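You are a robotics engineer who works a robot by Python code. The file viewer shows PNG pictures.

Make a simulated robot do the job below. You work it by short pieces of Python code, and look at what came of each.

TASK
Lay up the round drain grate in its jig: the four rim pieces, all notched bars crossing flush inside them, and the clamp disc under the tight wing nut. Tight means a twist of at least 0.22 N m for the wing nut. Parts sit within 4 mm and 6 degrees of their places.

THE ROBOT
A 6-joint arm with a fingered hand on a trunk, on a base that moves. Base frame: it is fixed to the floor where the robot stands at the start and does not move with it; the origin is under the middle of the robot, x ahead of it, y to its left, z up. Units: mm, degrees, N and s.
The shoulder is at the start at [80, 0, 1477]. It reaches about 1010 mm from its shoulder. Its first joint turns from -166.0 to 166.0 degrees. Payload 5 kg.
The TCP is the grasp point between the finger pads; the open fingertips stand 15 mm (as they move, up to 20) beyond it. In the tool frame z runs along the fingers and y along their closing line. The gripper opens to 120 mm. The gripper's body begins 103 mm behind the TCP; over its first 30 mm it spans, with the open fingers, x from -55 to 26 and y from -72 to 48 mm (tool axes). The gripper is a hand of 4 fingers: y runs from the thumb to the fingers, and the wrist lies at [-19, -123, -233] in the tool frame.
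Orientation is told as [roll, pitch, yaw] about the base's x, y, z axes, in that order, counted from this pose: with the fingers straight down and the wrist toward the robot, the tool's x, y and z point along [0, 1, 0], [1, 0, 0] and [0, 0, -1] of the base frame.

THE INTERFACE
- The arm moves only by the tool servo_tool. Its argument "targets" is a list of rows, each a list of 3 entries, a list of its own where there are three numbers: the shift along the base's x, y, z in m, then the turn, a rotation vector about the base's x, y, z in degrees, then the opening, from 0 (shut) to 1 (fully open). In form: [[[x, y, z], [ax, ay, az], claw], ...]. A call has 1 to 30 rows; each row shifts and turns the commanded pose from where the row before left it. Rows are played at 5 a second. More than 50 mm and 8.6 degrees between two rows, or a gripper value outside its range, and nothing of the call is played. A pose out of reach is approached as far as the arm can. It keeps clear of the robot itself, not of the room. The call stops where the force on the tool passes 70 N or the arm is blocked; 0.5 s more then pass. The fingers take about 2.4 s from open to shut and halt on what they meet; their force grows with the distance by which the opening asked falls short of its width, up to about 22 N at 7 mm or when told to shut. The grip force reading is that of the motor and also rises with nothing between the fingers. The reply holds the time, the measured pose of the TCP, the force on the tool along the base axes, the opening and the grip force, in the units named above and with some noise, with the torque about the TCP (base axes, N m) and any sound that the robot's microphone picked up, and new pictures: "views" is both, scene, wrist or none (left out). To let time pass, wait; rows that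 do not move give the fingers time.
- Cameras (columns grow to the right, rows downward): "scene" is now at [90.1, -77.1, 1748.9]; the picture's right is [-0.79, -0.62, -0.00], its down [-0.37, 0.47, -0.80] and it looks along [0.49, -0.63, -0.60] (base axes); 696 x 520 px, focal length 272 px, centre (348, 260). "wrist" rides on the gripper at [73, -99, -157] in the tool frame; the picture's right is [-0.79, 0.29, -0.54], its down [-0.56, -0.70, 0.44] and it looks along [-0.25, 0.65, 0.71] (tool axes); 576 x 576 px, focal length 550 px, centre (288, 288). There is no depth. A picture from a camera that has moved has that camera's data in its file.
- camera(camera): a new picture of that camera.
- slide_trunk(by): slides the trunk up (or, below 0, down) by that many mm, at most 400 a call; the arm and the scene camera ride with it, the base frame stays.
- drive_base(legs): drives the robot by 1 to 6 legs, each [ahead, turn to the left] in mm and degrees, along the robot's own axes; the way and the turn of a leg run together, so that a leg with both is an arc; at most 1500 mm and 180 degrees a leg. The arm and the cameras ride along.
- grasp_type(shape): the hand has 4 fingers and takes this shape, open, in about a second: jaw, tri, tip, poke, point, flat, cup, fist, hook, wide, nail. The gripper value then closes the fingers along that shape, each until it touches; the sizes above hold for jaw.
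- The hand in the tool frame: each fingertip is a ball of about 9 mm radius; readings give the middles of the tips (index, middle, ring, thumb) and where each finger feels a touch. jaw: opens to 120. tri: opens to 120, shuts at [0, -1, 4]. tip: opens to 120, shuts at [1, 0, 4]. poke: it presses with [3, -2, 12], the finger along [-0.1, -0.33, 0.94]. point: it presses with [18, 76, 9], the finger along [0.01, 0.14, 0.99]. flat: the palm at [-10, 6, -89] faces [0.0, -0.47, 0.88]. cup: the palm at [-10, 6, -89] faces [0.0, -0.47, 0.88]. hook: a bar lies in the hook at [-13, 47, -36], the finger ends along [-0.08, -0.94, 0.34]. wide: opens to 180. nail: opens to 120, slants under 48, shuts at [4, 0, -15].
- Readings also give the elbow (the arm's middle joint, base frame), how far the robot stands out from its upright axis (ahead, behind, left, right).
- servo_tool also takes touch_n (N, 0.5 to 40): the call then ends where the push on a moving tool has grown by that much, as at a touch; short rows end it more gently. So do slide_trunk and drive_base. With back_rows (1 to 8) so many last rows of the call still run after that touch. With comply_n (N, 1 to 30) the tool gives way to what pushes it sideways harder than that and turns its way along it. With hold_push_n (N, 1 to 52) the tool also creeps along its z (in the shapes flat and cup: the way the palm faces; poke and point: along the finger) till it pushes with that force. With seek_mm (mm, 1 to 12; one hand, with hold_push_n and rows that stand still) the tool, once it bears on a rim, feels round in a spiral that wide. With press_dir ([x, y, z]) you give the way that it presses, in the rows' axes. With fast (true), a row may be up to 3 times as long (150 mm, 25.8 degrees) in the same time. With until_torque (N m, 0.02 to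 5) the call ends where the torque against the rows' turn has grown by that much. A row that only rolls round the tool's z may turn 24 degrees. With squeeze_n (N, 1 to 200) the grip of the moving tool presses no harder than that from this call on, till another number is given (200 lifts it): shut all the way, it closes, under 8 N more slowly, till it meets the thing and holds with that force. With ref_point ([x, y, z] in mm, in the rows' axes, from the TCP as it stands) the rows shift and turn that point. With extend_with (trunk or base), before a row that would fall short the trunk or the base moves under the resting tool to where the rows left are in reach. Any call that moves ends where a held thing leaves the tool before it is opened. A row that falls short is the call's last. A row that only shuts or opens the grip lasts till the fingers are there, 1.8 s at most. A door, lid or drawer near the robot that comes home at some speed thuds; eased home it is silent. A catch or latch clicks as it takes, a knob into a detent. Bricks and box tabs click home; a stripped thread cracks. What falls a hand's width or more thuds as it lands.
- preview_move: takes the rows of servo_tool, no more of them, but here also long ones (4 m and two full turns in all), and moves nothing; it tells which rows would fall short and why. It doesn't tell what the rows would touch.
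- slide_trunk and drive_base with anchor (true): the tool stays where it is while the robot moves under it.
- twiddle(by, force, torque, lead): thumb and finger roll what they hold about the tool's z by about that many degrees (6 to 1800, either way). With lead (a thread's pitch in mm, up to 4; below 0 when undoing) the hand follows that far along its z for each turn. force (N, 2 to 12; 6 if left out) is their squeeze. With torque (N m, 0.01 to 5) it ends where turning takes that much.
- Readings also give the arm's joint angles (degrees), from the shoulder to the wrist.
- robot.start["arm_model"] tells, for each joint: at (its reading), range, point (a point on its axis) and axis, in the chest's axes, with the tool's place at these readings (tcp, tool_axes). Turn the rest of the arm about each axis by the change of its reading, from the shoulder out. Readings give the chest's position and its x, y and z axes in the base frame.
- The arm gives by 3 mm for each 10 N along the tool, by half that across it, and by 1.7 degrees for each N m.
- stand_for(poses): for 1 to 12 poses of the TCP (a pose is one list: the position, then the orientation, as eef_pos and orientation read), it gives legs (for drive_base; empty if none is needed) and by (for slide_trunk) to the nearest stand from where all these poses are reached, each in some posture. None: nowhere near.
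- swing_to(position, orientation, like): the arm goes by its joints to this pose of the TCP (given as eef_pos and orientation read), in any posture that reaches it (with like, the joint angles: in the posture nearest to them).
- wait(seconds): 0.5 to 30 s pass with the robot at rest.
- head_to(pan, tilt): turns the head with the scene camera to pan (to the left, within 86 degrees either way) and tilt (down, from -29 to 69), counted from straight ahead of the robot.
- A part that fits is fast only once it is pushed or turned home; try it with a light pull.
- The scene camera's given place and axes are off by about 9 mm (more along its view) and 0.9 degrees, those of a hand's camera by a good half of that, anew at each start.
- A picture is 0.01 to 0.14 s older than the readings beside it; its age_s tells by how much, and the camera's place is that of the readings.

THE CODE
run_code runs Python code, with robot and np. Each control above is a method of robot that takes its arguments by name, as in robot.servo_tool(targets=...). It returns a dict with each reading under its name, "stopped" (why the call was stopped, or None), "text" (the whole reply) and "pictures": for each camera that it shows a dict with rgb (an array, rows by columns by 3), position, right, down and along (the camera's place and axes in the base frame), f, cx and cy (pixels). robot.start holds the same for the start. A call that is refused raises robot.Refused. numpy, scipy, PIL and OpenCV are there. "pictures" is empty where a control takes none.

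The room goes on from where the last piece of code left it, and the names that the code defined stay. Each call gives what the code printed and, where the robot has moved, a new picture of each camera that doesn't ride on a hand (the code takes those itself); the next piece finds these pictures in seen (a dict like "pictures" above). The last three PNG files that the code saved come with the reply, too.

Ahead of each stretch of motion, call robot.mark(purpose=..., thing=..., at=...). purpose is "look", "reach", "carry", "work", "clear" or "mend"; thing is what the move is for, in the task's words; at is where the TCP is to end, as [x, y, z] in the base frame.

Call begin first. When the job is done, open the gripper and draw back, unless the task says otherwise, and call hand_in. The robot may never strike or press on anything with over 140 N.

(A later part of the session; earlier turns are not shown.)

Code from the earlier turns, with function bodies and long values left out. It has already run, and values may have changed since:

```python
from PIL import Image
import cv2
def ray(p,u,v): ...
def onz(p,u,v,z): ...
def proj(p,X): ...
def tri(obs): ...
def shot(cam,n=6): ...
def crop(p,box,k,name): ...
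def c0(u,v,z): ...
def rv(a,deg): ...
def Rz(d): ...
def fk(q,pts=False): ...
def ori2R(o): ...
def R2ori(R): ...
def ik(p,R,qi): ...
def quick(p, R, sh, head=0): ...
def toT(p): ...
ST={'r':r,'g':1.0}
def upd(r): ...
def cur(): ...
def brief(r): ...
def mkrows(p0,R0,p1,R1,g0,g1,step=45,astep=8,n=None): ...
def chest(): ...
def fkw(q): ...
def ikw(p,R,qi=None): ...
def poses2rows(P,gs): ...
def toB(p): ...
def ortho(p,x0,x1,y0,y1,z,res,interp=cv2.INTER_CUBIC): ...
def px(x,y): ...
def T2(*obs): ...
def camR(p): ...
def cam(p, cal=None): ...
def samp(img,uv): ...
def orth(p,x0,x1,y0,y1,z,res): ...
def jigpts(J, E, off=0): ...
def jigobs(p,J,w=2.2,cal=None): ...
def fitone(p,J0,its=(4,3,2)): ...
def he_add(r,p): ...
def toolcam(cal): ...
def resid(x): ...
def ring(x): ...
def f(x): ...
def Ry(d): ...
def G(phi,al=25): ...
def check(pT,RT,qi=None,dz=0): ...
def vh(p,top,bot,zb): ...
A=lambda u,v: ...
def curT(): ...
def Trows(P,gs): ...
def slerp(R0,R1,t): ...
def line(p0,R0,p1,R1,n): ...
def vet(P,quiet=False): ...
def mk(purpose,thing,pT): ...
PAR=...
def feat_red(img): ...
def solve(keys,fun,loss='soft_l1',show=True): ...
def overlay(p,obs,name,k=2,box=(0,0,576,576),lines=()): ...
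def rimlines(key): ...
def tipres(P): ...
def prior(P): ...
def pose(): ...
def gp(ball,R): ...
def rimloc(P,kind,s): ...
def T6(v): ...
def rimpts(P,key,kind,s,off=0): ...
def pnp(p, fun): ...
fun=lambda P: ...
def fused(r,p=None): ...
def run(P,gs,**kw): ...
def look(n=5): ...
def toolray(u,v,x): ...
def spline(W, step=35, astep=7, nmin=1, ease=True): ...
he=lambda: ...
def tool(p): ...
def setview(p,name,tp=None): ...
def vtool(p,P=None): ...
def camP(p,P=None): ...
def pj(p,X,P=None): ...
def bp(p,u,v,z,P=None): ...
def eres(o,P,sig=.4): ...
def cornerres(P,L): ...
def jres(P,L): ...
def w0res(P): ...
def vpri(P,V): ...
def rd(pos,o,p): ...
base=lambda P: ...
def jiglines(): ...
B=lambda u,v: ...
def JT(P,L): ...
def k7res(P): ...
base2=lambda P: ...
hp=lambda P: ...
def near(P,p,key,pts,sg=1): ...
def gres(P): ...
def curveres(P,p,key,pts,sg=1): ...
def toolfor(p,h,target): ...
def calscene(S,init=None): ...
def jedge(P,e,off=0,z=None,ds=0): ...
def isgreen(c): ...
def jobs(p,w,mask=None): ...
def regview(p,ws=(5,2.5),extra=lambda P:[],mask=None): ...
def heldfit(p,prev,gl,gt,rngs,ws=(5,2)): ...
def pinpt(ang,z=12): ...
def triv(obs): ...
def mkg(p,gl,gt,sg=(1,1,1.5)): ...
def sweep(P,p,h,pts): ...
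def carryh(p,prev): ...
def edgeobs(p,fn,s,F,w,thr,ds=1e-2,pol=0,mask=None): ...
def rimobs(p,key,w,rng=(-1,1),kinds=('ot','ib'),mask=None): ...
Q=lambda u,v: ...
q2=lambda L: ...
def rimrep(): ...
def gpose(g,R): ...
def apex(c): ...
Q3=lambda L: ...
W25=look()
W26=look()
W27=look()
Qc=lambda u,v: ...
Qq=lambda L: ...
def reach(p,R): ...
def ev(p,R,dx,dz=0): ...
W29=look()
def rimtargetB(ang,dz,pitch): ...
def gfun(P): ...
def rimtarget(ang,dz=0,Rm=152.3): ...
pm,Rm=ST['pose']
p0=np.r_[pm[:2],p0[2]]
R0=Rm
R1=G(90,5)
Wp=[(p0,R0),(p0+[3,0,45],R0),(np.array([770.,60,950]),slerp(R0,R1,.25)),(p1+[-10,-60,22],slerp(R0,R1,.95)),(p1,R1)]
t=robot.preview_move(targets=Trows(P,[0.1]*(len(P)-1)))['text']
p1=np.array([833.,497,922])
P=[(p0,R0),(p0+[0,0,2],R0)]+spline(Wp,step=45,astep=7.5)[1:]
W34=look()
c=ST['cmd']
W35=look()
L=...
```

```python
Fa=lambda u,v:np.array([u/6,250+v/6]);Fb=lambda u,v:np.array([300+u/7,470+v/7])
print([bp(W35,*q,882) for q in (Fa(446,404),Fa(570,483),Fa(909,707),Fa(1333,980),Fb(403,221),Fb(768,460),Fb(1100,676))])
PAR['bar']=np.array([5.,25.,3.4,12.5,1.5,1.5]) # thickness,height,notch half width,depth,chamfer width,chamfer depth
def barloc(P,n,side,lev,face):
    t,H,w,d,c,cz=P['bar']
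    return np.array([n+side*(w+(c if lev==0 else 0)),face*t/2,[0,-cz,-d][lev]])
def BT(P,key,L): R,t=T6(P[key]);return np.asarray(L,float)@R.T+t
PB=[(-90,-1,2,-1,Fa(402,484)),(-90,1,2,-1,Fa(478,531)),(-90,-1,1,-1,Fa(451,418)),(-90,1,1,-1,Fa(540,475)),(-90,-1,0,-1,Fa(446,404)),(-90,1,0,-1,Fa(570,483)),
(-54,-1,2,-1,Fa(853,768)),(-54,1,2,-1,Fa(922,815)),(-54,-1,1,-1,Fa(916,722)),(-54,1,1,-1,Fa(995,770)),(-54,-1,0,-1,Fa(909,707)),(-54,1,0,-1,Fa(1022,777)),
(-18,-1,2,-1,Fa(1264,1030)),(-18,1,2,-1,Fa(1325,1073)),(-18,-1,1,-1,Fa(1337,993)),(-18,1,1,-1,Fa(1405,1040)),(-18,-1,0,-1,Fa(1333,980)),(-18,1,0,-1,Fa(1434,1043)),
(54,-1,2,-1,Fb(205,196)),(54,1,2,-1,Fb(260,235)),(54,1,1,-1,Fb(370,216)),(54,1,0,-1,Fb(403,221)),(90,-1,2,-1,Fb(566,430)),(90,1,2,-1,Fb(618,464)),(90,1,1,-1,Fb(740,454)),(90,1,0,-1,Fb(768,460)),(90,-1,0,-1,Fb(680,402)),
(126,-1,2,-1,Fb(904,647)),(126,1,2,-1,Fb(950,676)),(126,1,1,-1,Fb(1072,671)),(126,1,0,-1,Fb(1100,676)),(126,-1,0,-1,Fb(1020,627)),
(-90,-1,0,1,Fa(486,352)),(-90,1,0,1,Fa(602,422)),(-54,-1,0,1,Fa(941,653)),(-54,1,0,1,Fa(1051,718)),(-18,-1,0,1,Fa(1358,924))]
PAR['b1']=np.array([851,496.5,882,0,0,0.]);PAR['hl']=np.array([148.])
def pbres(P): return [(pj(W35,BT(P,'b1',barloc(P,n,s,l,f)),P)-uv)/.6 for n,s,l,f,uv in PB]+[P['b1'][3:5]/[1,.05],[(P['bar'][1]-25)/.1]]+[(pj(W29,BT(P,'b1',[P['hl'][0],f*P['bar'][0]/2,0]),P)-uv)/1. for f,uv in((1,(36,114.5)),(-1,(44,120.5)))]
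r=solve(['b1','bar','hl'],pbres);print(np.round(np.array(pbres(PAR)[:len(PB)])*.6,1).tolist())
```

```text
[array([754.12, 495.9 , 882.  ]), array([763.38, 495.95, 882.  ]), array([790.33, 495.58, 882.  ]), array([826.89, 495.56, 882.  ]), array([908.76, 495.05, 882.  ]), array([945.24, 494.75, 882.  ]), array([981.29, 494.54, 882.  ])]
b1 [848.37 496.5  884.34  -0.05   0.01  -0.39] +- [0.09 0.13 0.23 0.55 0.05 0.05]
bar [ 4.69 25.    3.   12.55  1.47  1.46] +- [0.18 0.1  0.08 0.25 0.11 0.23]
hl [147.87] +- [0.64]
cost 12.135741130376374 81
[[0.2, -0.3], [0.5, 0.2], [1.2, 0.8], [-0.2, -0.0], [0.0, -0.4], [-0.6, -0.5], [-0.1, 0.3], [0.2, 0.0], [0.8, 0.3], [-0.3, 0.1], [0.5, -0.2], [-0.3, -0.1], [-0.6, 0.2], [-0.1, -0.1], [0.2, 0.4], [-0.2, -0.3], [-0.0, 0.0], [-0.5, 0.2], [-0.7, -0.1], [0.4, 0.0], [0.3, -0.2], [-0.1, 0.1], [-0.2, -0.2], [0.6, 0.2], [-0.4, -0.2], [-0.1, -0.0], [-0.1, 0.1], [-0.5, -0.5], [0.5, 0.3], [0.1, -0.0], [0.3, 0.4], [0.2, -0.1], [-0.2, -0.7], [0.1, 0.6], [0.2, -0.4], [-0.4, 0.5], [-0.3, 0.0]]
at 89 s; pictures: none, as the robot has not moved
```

```python
PAR['bar']=np.array([4.9,25.,3.0,12.5,1.5,1.5])
hm=np.zeros((576,576),np.uint8)
cv2.fillPoly(hm,[(np.array([(490,700),(520,650),(520,610),(565,560),(600,515),(615,485),(665,450),(755,370),(845,310),(875,275),(960,250),(1040,255),(1152,295),(1152,900),(1105,830),(1010,885),(960,915),(810,985),(740,1010),(660,975),(560,945),(510,920),(485,860),(490,800),(495,760)])/2).astype(np.int32)],1)
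HM=(cv2.dilate(hm,np.ones((7,7),np.uint8))==0)
HL={18:147.9,54:138.0,90:117.0,126:76.0}
def notches(k): return [n for n in(-126,-90,-54,-18,18,54,90,126) if abs(n)+4<HL[k]]
def barsegs(k,up,face):
    # segments (a,b,kind) in the bar's frame; face=+-1 is the side toward the camera
    t,H,w,d,c,cz=PAR['bar'];N=notches(k);h=HL[k];S=[]
    edges=[-h]+[x for n in N for x in(n-w-c,n+w+c)]+[h];teeth=list(zip(edges[::2],edges[1::2]))
    top=teeth if up else [(-h,h)];bot=[(-h,h)] if up else teeth
    for a,b in top:
        if b-a>5: S+=[((a+1.5,face*t/2,0),(b-1.5,face*t/2,0),'tn'),((a+1.5,-face*t/2,0),(b-1.5,-face*t/2,0),'tf')]
    for a,b in bot:
        if b-a>5: S+=[((a+1.5,face*t/2,-H),(b-1.5,face*t/2,-H),'bn')]
    for n in N:
        z0,z1=(-cz-1.5,-d+1.5) if up else (-H+d-1.5,-H+cz+1.5)
        for s in(-1,1): S.append(((n+s*w,face*t/2,z0),(n+s*w,face*t/2,z1),'w'))
        zb=-d if up else -H+d;S.append(((n-w+1.2,face*t/2,zb),(n+w-1.2,face*t/2,zb),'nb'))
    for s in(-1,1): S.append(((s*h,face*t/2,-2),(s*h,face*t/2,-H+2),'e'))
    return S
def barobs(p,key,k,up,w,kinds=('tn','tf','bn','w','nb'),zmin=-99,mask=True,thr=3):
    R,t=T6(PAR[key]);Rc,oc=camP(p);face=1 if (R.T@(oc-t))[1]>0 else -1
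    F=p['rgb'].astype(float)*[.7,1,.5];out=[]
    for kd in kinds:
        X=[];D=[]
        for a,b,q in barsegs(k,up,face):
            if q!=kd: continue
            a=np.array(a,float);b=np.array(b,float);n=max(2,int(np.linalg.norm(b-a)/2.5))
            for s in np.linspace(0,1,n):
                x=a+(b-a)*s
                if x[2]>zmin:X.append(x);D.append((b-a)/np.linalg.norm(b-a))
        if not X: continue
        X=np.array(X);D=np.array(D);uv=pj(p,BT(PAR,key,X));ok=(uv>4).all(1)&(uv<572).all(1)&(((BT(PAR,key,X)-oc)@Rc)[:,2]>40)
        if ok.sum()<2: continue
        X=X[ok];D=D[ok]
        fn=lambda P,s,X=X,D=D,key=key:BT(P,key,X[np.floor(s+1e-6).astype(int)]+D[np.floor(s+1e-6).astype(int)]*(s-np.floor(s+1e-6))[:,None])
        o=edgeobs(p,fn,np.arange(len(X)),F,w,thr,ds=.3,mask=HM if mask else None);o['kind']=kd;o['neff']=10;o['sig']={'tf':.8,'nb':.8}.get(kd,.5);out.append(o)
    return out
def barlines(key,k,up):
    t,H,w,d,c,cz=PAR['bar'];h=HL[k];pr=[(-h,0)]
    for n in notches(k): pr+=[(n-w-c,0),(n-w,-cz),(n-w,-d),(n+w,-d),(n+w,-cz),(n+w+c,0)]
    pr+=[(h,0),(h,-H),(-h,-H),(-h,0)];pr=np.array(pr,float)
    if not up: pr[:,1]=-H-pr[:,1]
    return [BT(PAR,key,np.c_[pr[:,0],0*pr[:,0]+f*t/2,pr[:,1]]) for f in(-1,1)]
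def stats(O): return [(o['kind'],len(o['s']),round(float(np.median(x)),2),round(float(1.48*np.median(np.abs(x-np.median(x)))),2)) for o in O if len(o['s']) for x in[((pj(o['p'],o['fn'](PAR,o['s']))-o['uv'])*o['n']).sum(1)]]
KIND=[None,18,90,90,18,126,126,54,54,54,18,126,126,54,90,18,90]
for i in range(1,17): PAR['b%d'%i]=np.array([848.4-0.17*(i-1),496.5-25.3*(i-1),883.5,0,0,-.39])
def fitrack(p,i,ws=(5,2.5),z=None,show=True):
    key='b%d'%i;b0=PAR[key].copy()
    for w in ws:
        O=barobs(p,key,KIND[i],i<=8,w,('tn','tf','w','nb'),zmin=-14 if i<=8 else -18)
        solve([key],lambda P:[eres(o,P) for o in O]+[P[key][3:5]/[1,.03],[(P[key][5]+.39)/.4,(P[key][0]-b0[0])/3]]+([[(P[key][2]-z)/.1]] if z else []),show=False)
    if show:print(key,PAR[key],stats(O))
    return O
O=sum([fitrack(W35,i) for i in(1,2,3)],[])
overlay(W35,O,'a.png',k=3,box=(0,240,500,576),lines=barlines('b1',18,True)[:1]+barlines('b2',90,True)[:1])
overlay(W29,[],'b.png',k=3,box=(0,90,480,576),lines=[barlines('b%d'%i,KIND[i],i<=8)[1] for i in range(1,14)])
```

```text
b1 [848.24 496.57 884.25  -0.07   0.    -0.38] [('tn', 44, -0.06, 0.13), ('tf', 45, 0.23, 0.28), ('w', 34, -0.05, 0.19), ('nb', 12, -0.1, 0.11)]
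b2 [848.   471.22 885.01   0.05  -0.    -0.38] [('tn', 45, -0.06, 0.16), ('tf', 50, 0.12, 0.14), ('w', 27, -0.12, 0.51), ('nb', 10, -0.05, 0.17)]
b3 [847.96 446.39 884.67   0.31   0.    -0.36] [('tn', 27, -0.1, 0.18), ('tf', 28, 0.2, 0.19), ('w', 14, -0.07, 0.24), ('nb', 4, -0.18, 0.2)]
at 89 s; pictures: a.png, b.png
```

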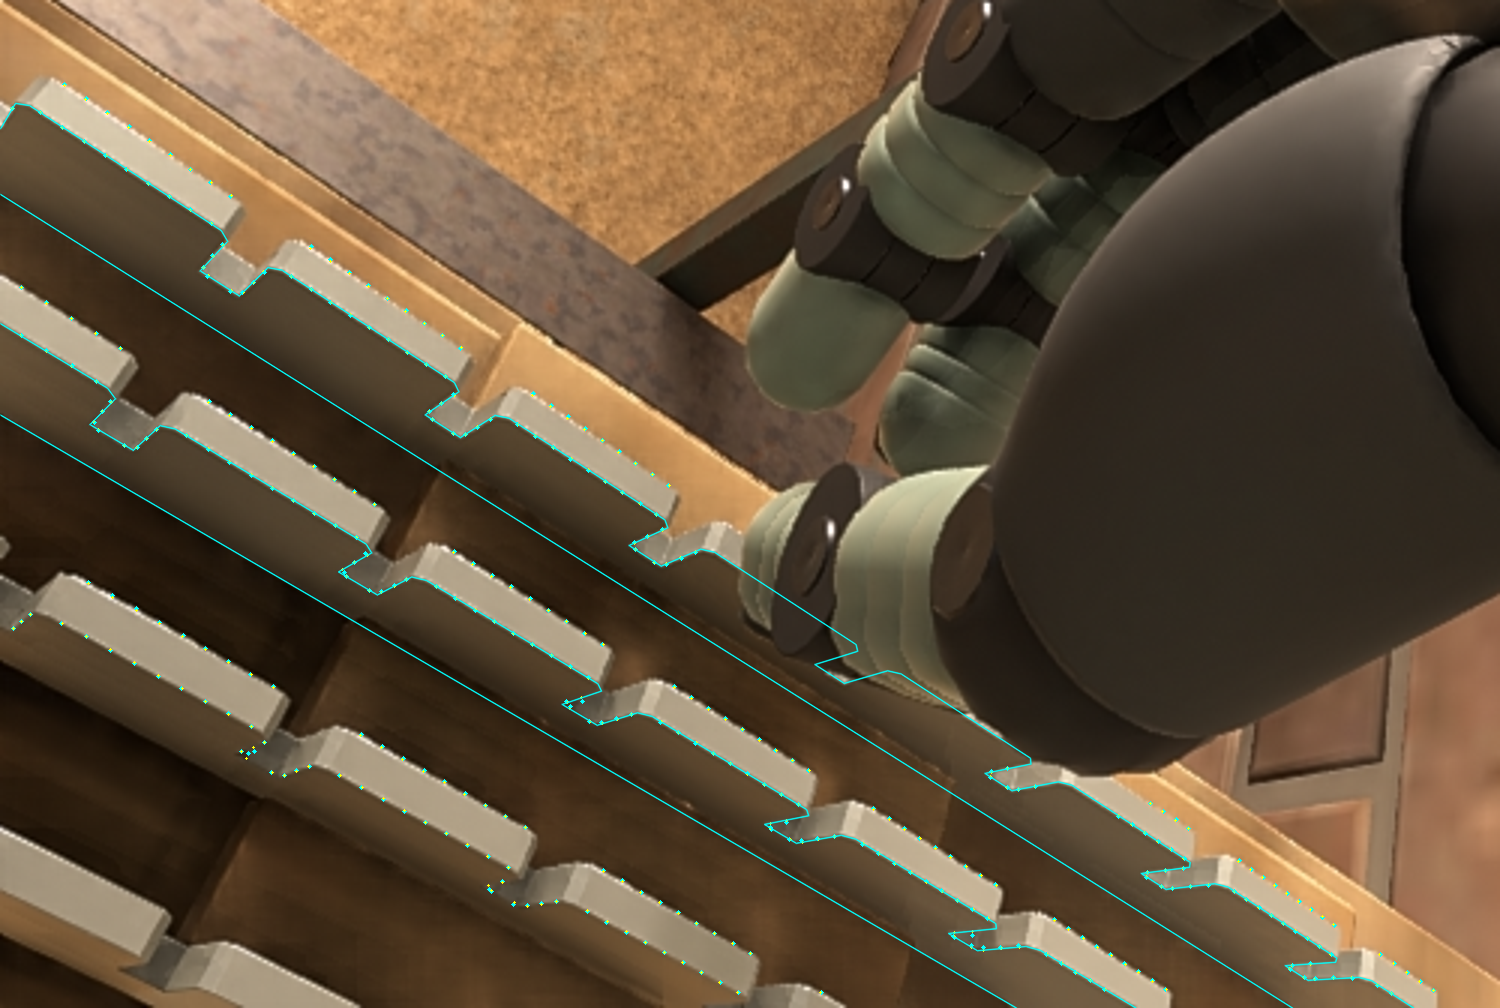

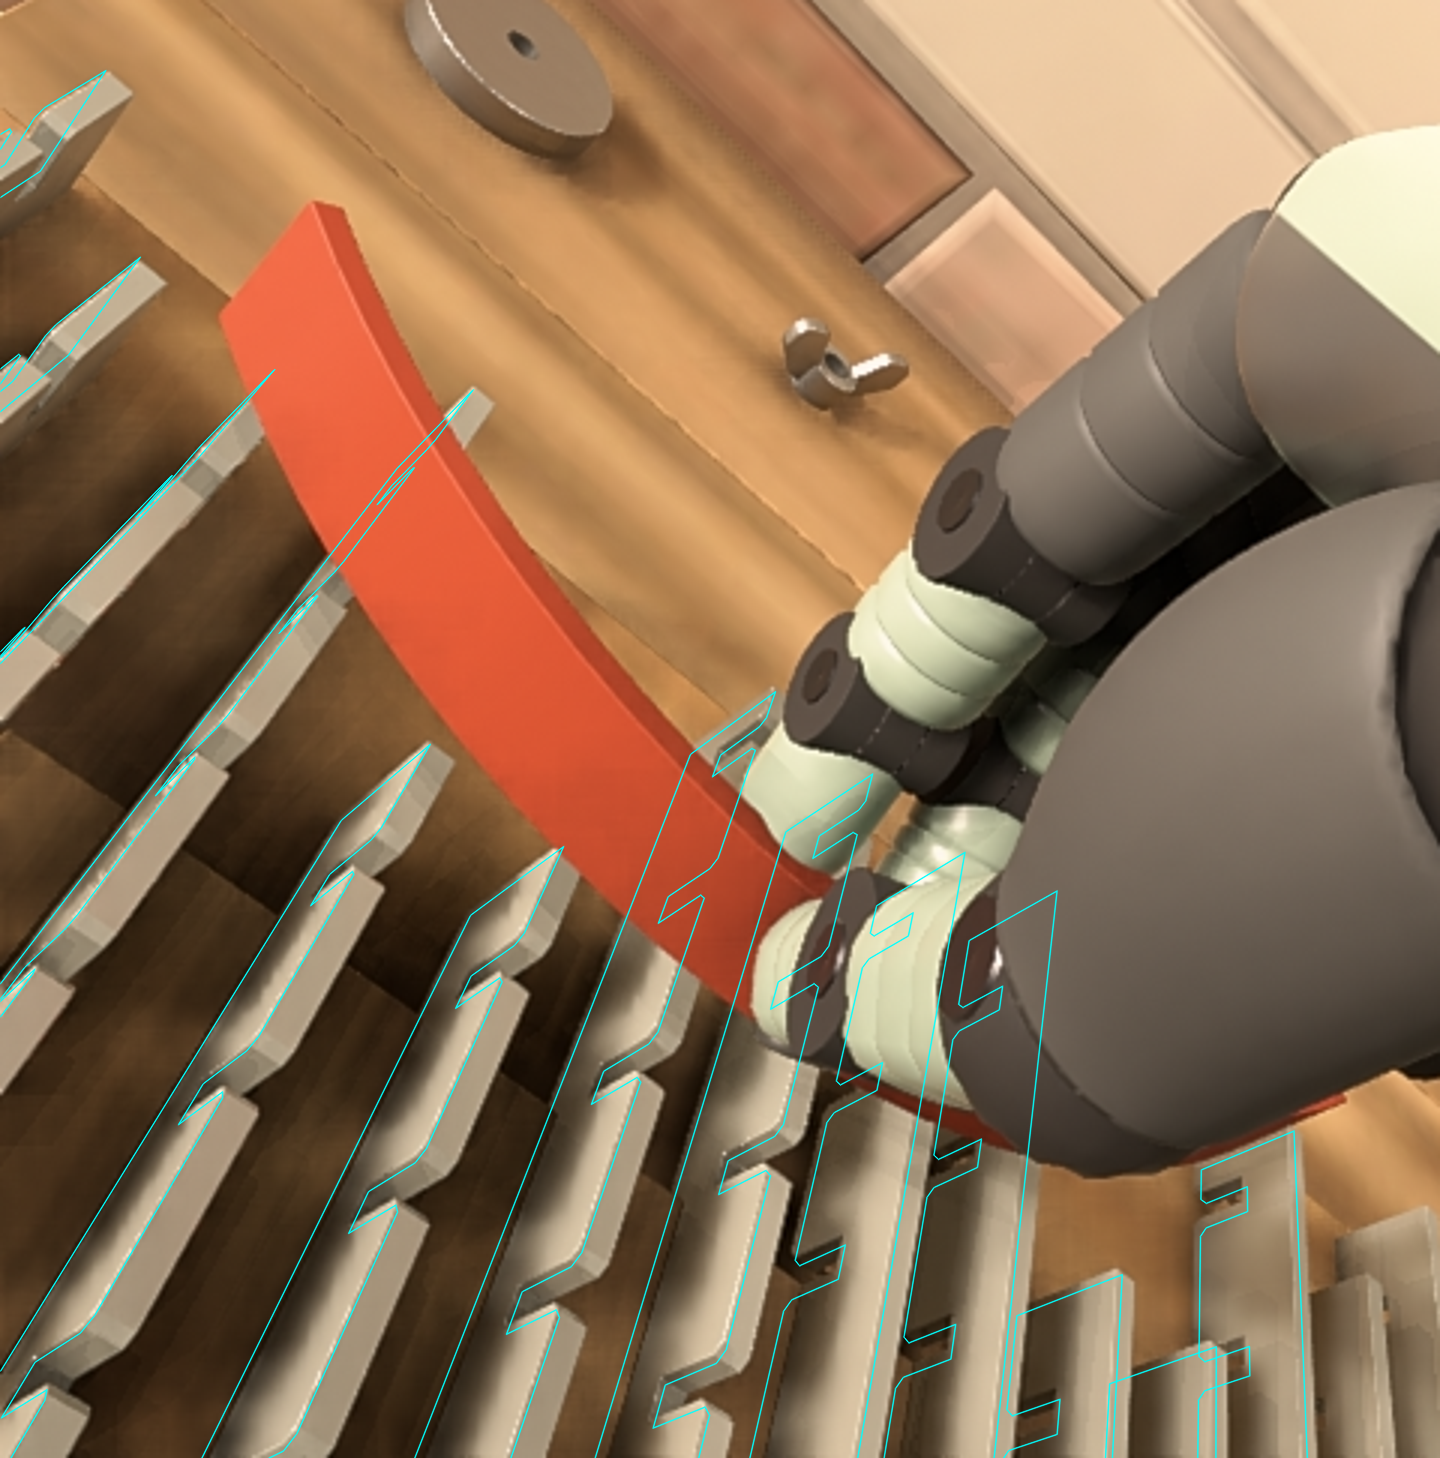

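```python
BC=np.array([0,-1.2,4.7])
def grasp_pose(key,off,depth=5.5,al=5,dy=0):
    b=PAR[key];R=G(90+b[5],al);return gp(BT(PAR,key,[off,dy,-depth]),R),R
pg,Rg=grasp_pose('b1',-18);print(pg)
p0,R0=vtool(W35)
P=[(p0,R0),(np.r_[pg[:2],p0[2]-10],Rg)]+line(np.r_[pg[:2],p0[2]-10],Rg,pg,Rg,3)
r=run(P,[.08]*(len(P)-1),touch_n=8)
W36=look();setview(W36,'36')
def regbars(p,ids,ws=(5,2.5)):
    for w in ws:
        O=sum([barobs(p,'b%d'%i,KIND[i],i<=8,w,('tn','tf','w','nb'),zmin=-14 if i<=8 else -18) for i in ids],[])
        solve([p['key']],lambda P:[eres(o,P) for o in O]+vpri(P,[p]),show=False)
    print('regbars',PAR[p['key']],stats(O));return O
O=regbars(W36,[1,2]);t,R=vtool(W36);Rb,tb=T6(PAR['b1']);print('grip in bar',Rb.T@(t+R@BC-tb))
overlay(W36,O,'a.png',k=3,box=(0,160,500,576),lines=barlines('b1',18,True)[:1])
```

```text
[829.84 497.88 883.43]
t 91.3 T [831.1 498.  883.4] oriT [-5.3 -0.3 90.1] F_T [-0.3 -0.4  3.4] M [0.01 0.01 0.  ] gap 8.4 ff 0.1 q [-35.5, 38.3, 0.0, 47.3, 32.3, -64.1, -69.1] stop None
   pose [831.04 497.79 884.05] err [ 1.2  -0.1   0.62] [ 0.34 -0.19  0.47] tips [11.0, 13.1, 4.5] [0.5, -14.3, 3.0] ['touch: [[17.2, 14.2, 14.1], -, -, -]']
regbars [-0.86 -0.91  0.13  3.04  0.02  0.04] [('tn', 42, -1.02, 0.18), ('tf', 27, 1.97, 0.31), ('w', 30, -0.28, 0.62), ('nb', 10, 0.22, 0.1), ('tn', 38, 0.8, 0.23), ('tf', 3, -2.79, 0.46), ('w', 12, 0.58, 1.3), ('nb', 4, -0.99, 0.88)]
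grip in bar [-17.63  -0.73  -4.81]
at 91 s; pictures: scene, a.png
```

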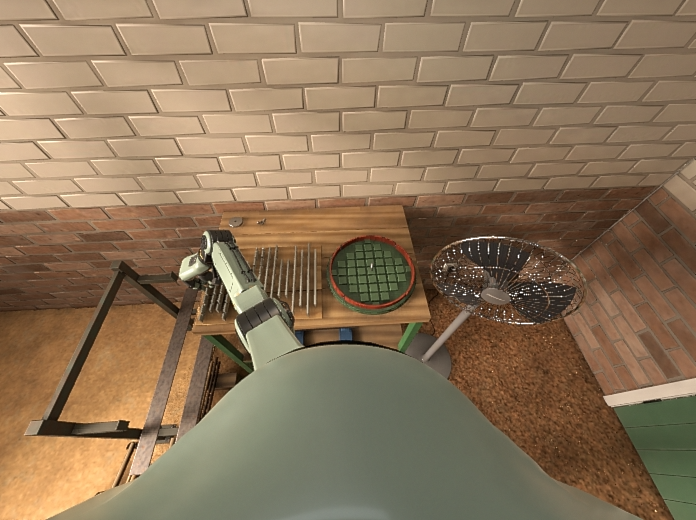

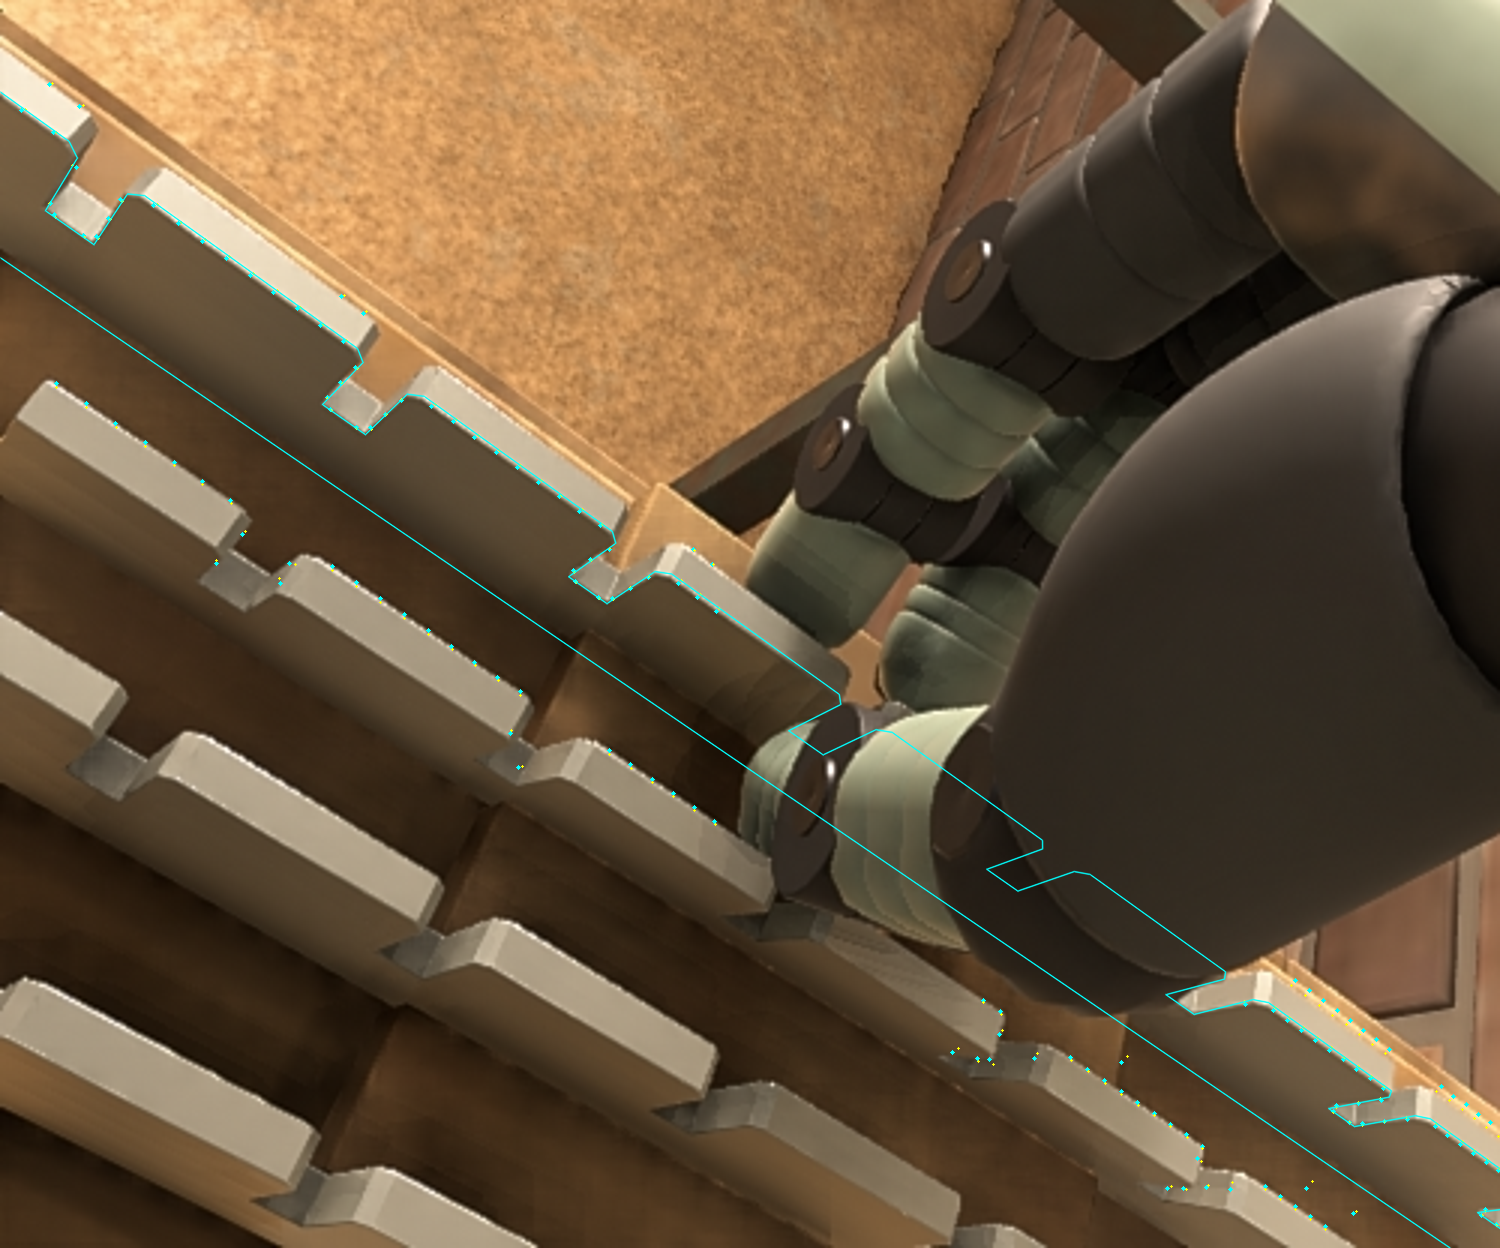

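```python
PAR['v36']=np.zeros(6)
W37=look();setview(W37,'37')
O=regbars(W37,[1],ws=(4,2.5))
overlay(W37,O,'a.png',2,lines=sum([barlines('b%d'%i,KIND[i],True) for i in(1,2,3)],[]))
Image.fromarray(W37['rgb']).resize((1152,1152),Image.BICUBIC).save('b.png')
S=shot('scene');Image.fromarray(S['rgb']).resize((1392,1040),Image.BICUBIC).save('c.png')
print(ST['r']['text'])
```

```text
regbars [-0.69 -0.32 -0.29  0.   -0.01 -0.01] [('tn', 42, -0.15, 0.23), ('tf', 37, 0.28, 0.93), ('w', 29, 0.01, 0.22), ('nb', 10, -0.27, 0.11)]
clock: 91.3
eef_pos: [883.9, -396.7, 883.4]
orientation: [-5.3, -0.3, 35.0]
contact_force: [-0.5, 0.0, 3.4]
moment: [0.01, 0.0, 0.0]
finger_gap: 8.4
finger_force: 0.1
shape: tri
fingertips: [[11.0, 13.1, 4.5], [-10.8, 14.0, 5.3], [-32.8, -8.5, -64.4], [0.5, -14.3, 3.0]]
touch: [[17.2, 14.2, 14.1], -, -, -]
joint angles: [-35.5, 38.3, 0.0, 47.3, 32.3, -64.1, -69.1]
elbow: [473.4, -334.6, 1179.6]
joints allow a turn about the tool's z of: [130.0, -20.0]
trunk travel left (down, up): [-756.0, 84.0]
robot x, y, heading: [172.0, -152.8, -59.3]
stands out: [638.0, 296.0, 547.0, 338.0]
chest position: [172.1, -150.5, 1478.3]
chest axes: [[0.5132, -0.8582, 0.0001], [0.8582, 0.5132, 0.0001], [-0.0001, 0.0001, 1.0]]
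head pan, tilt: [0.0, 55.0]
stops so far: 1
at 91 s; pictures: a.png, b.png, c.png
```

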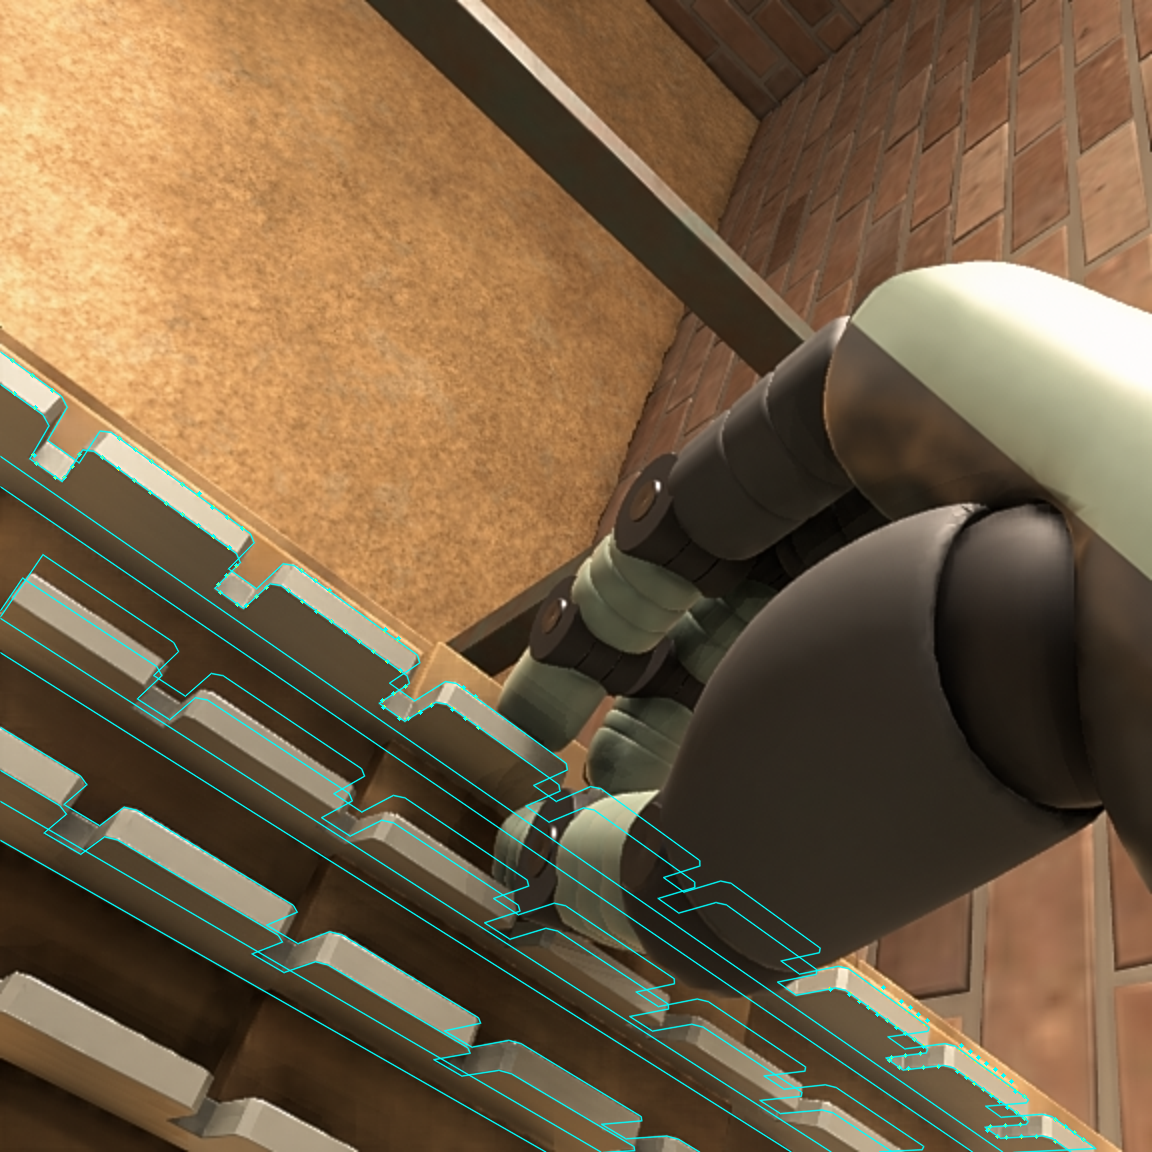

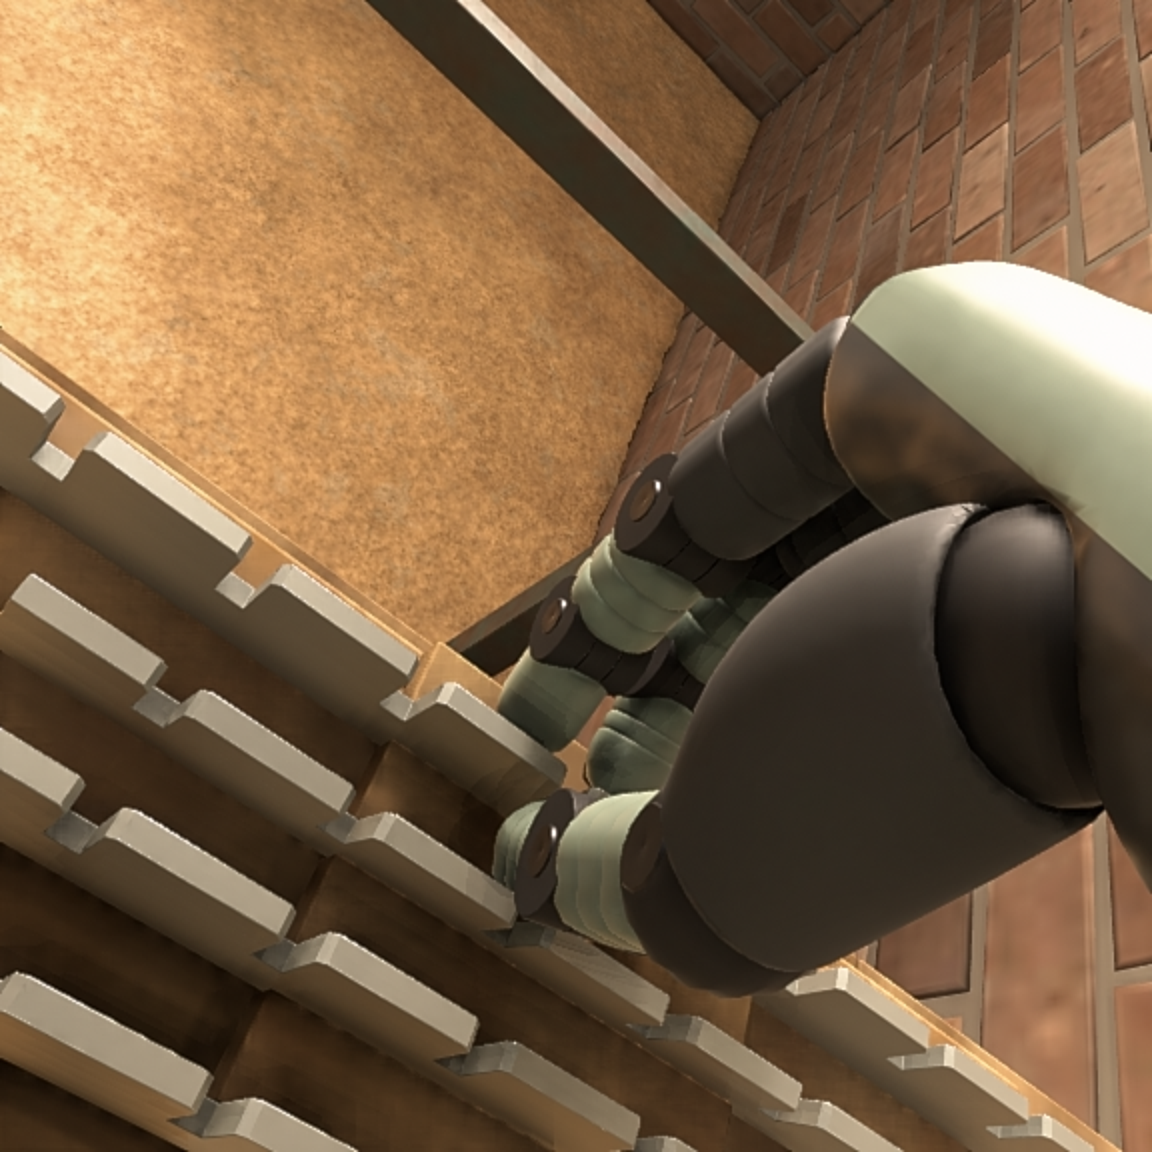

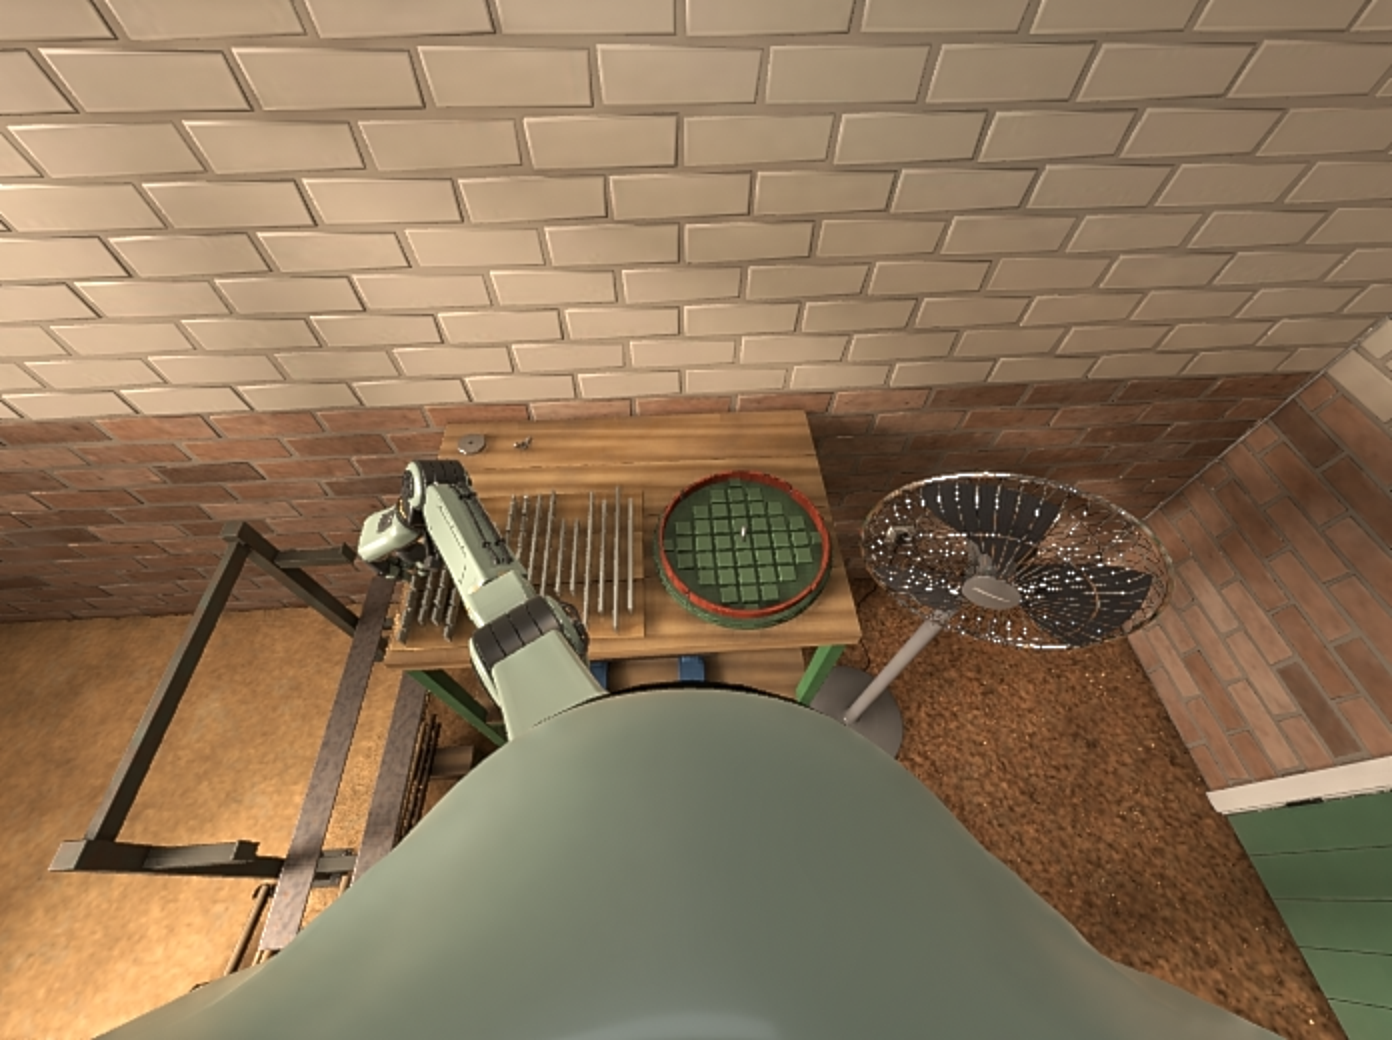

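```python
p0,R0=ST['cmd']
tgt=JT(PAR,[-18,18,17.3-4.8])
mk('carry','lower notched bar 1',gp(tgt,G(89.6,5)))
P=[(p0,R0),(p0+[0,0,.6],R0),(p0+[0,0,.6],R0),(p0+[0,0,.6],R0)]
r=run(P,[0,0,0],squeeze_n=20)
print(r['touch'],r['fingertips'])
W38=look();setview(W38,'38')
overlay(W38,[],'a.png',2,lines=sum([barlines('b%d'%i,KIND[i],True) for i in(1,2,3)],[]))
```

```text
t 92.6 T [830.4 497.3 883.2] oriT [-5.1 -0.4 90.1] F_T [-0.9  0.5  1.8] M [ 0.05  0.09 -0.03] gap 0.0 ff 19.2 q [-35.5, 38.2, 0.0, 47.4, 32.4, -64.1, -69.1] stop None
   pose [830.34 497.62 883.57] err [ 0.5  -0.27 -0.46] [ 0.41 -0.09  0.48] tips [10.8, 7.2, 4.5] [-0.3, -10.2, 3.6] ['mean force: [0.54, 1.29, 2.42]', 'touch: [[13.2, 3.6, 7.7], [-11.1, 1.8, 3.9], -, [-1.9, -2.9, 3.5]]']
[[13.2, 3.6, 7.7], [-11.1, 1.8, 3.9], None, [-1.9, -2.9, 3.5]] [[10.8, 7.2, 4.5], [-11.4, 8.3, 4.3], [-32.6, -8.0, -71.9], [-0.3, -10.2, 3.6]]
at 93 s; pictures: scene, a.png
```

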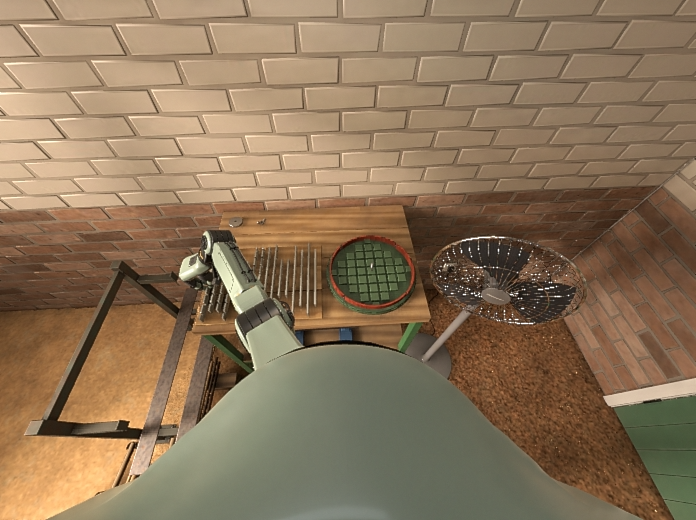

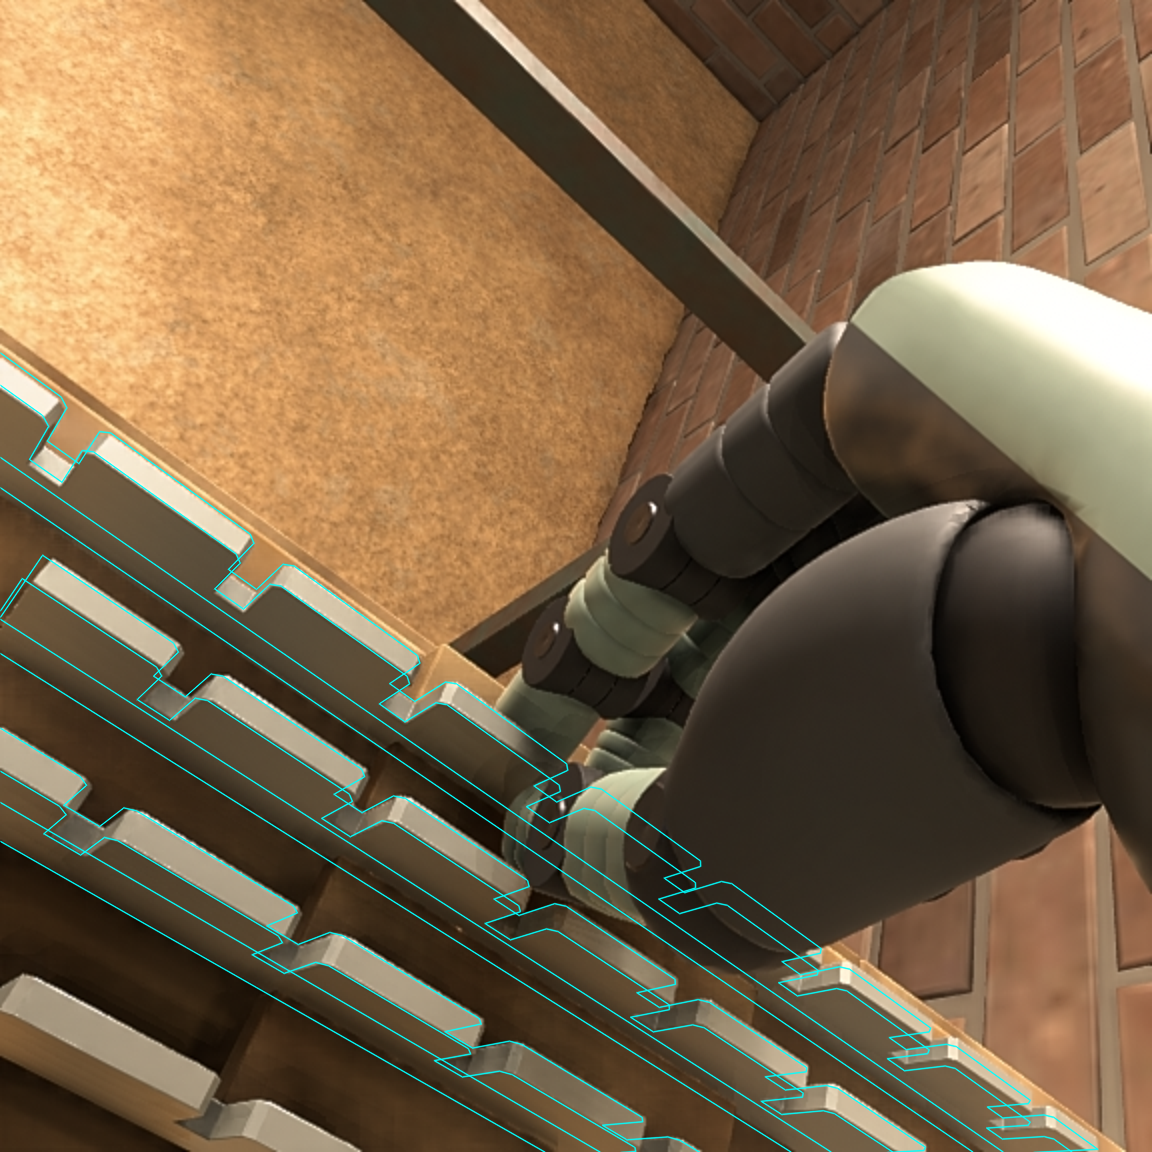

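```python
regbars(W38,[2,3],ws=(3,2))
PAR['h']=PAR['b1'].copy()
p0,R0=ST['cmd']
P=[(p0,R0)]+[(p0+[0,0,z],R0) for z in(6,18,38,55)]
r=run(P,[0]*4)
W39=look();setview(W39,'39')
carryh(W39,W38);print(PAR['h'])
overlay(W39,[],'a.png',2,lines=barlines('h',18,True)+sum([barlines('b%d'%i,KIND[i],True) for i in(2,3)],[]))
```

```text
regbars [-0.61 -0.36 -0.28 -0.13 -0.18 -0.16] [('tn', 39, 0.15, 0.23), ('tf', 37, 0.23, 0.23), ('w', 24, -0.37, 0.65), ('nb', 10, 0.19, 0.18), ('tn', 30, -0.32, 0.19), ('tf', 32, -0.28, 0.22), ('w', 18, 0.12, 0.18), ('nb', 6, -0.34, 0.44)]
t 93.9 T [831.  498.6 938.8] oriT [-5.1 -0.3 90.1] F_T [ 0.3  0.2 -2.5] M [0.03 0.02 0.02] gap 0.0 ff 20.3 q [-35.5, 37.0, 0.0, 58.8, 30.1, -72.9, -63.4] stop None
   pose [830.49 497.86 938.55] err [ 0.66 -0.03 -0.48] [ 0.29 -0.13  0.48] tips [10.8, 7.2, 4.5] [-0.3, -10.2, 3.6] ['touch: [[10.7, 1.6, 4.6], [-12.6, 1.9, 3.8], -, [0.1, -4.3, 3.2]]']
[849.01 497.21 939.45  -0.06   0.15  -0.22]
at 94 s; pictures: scene, a.png
```

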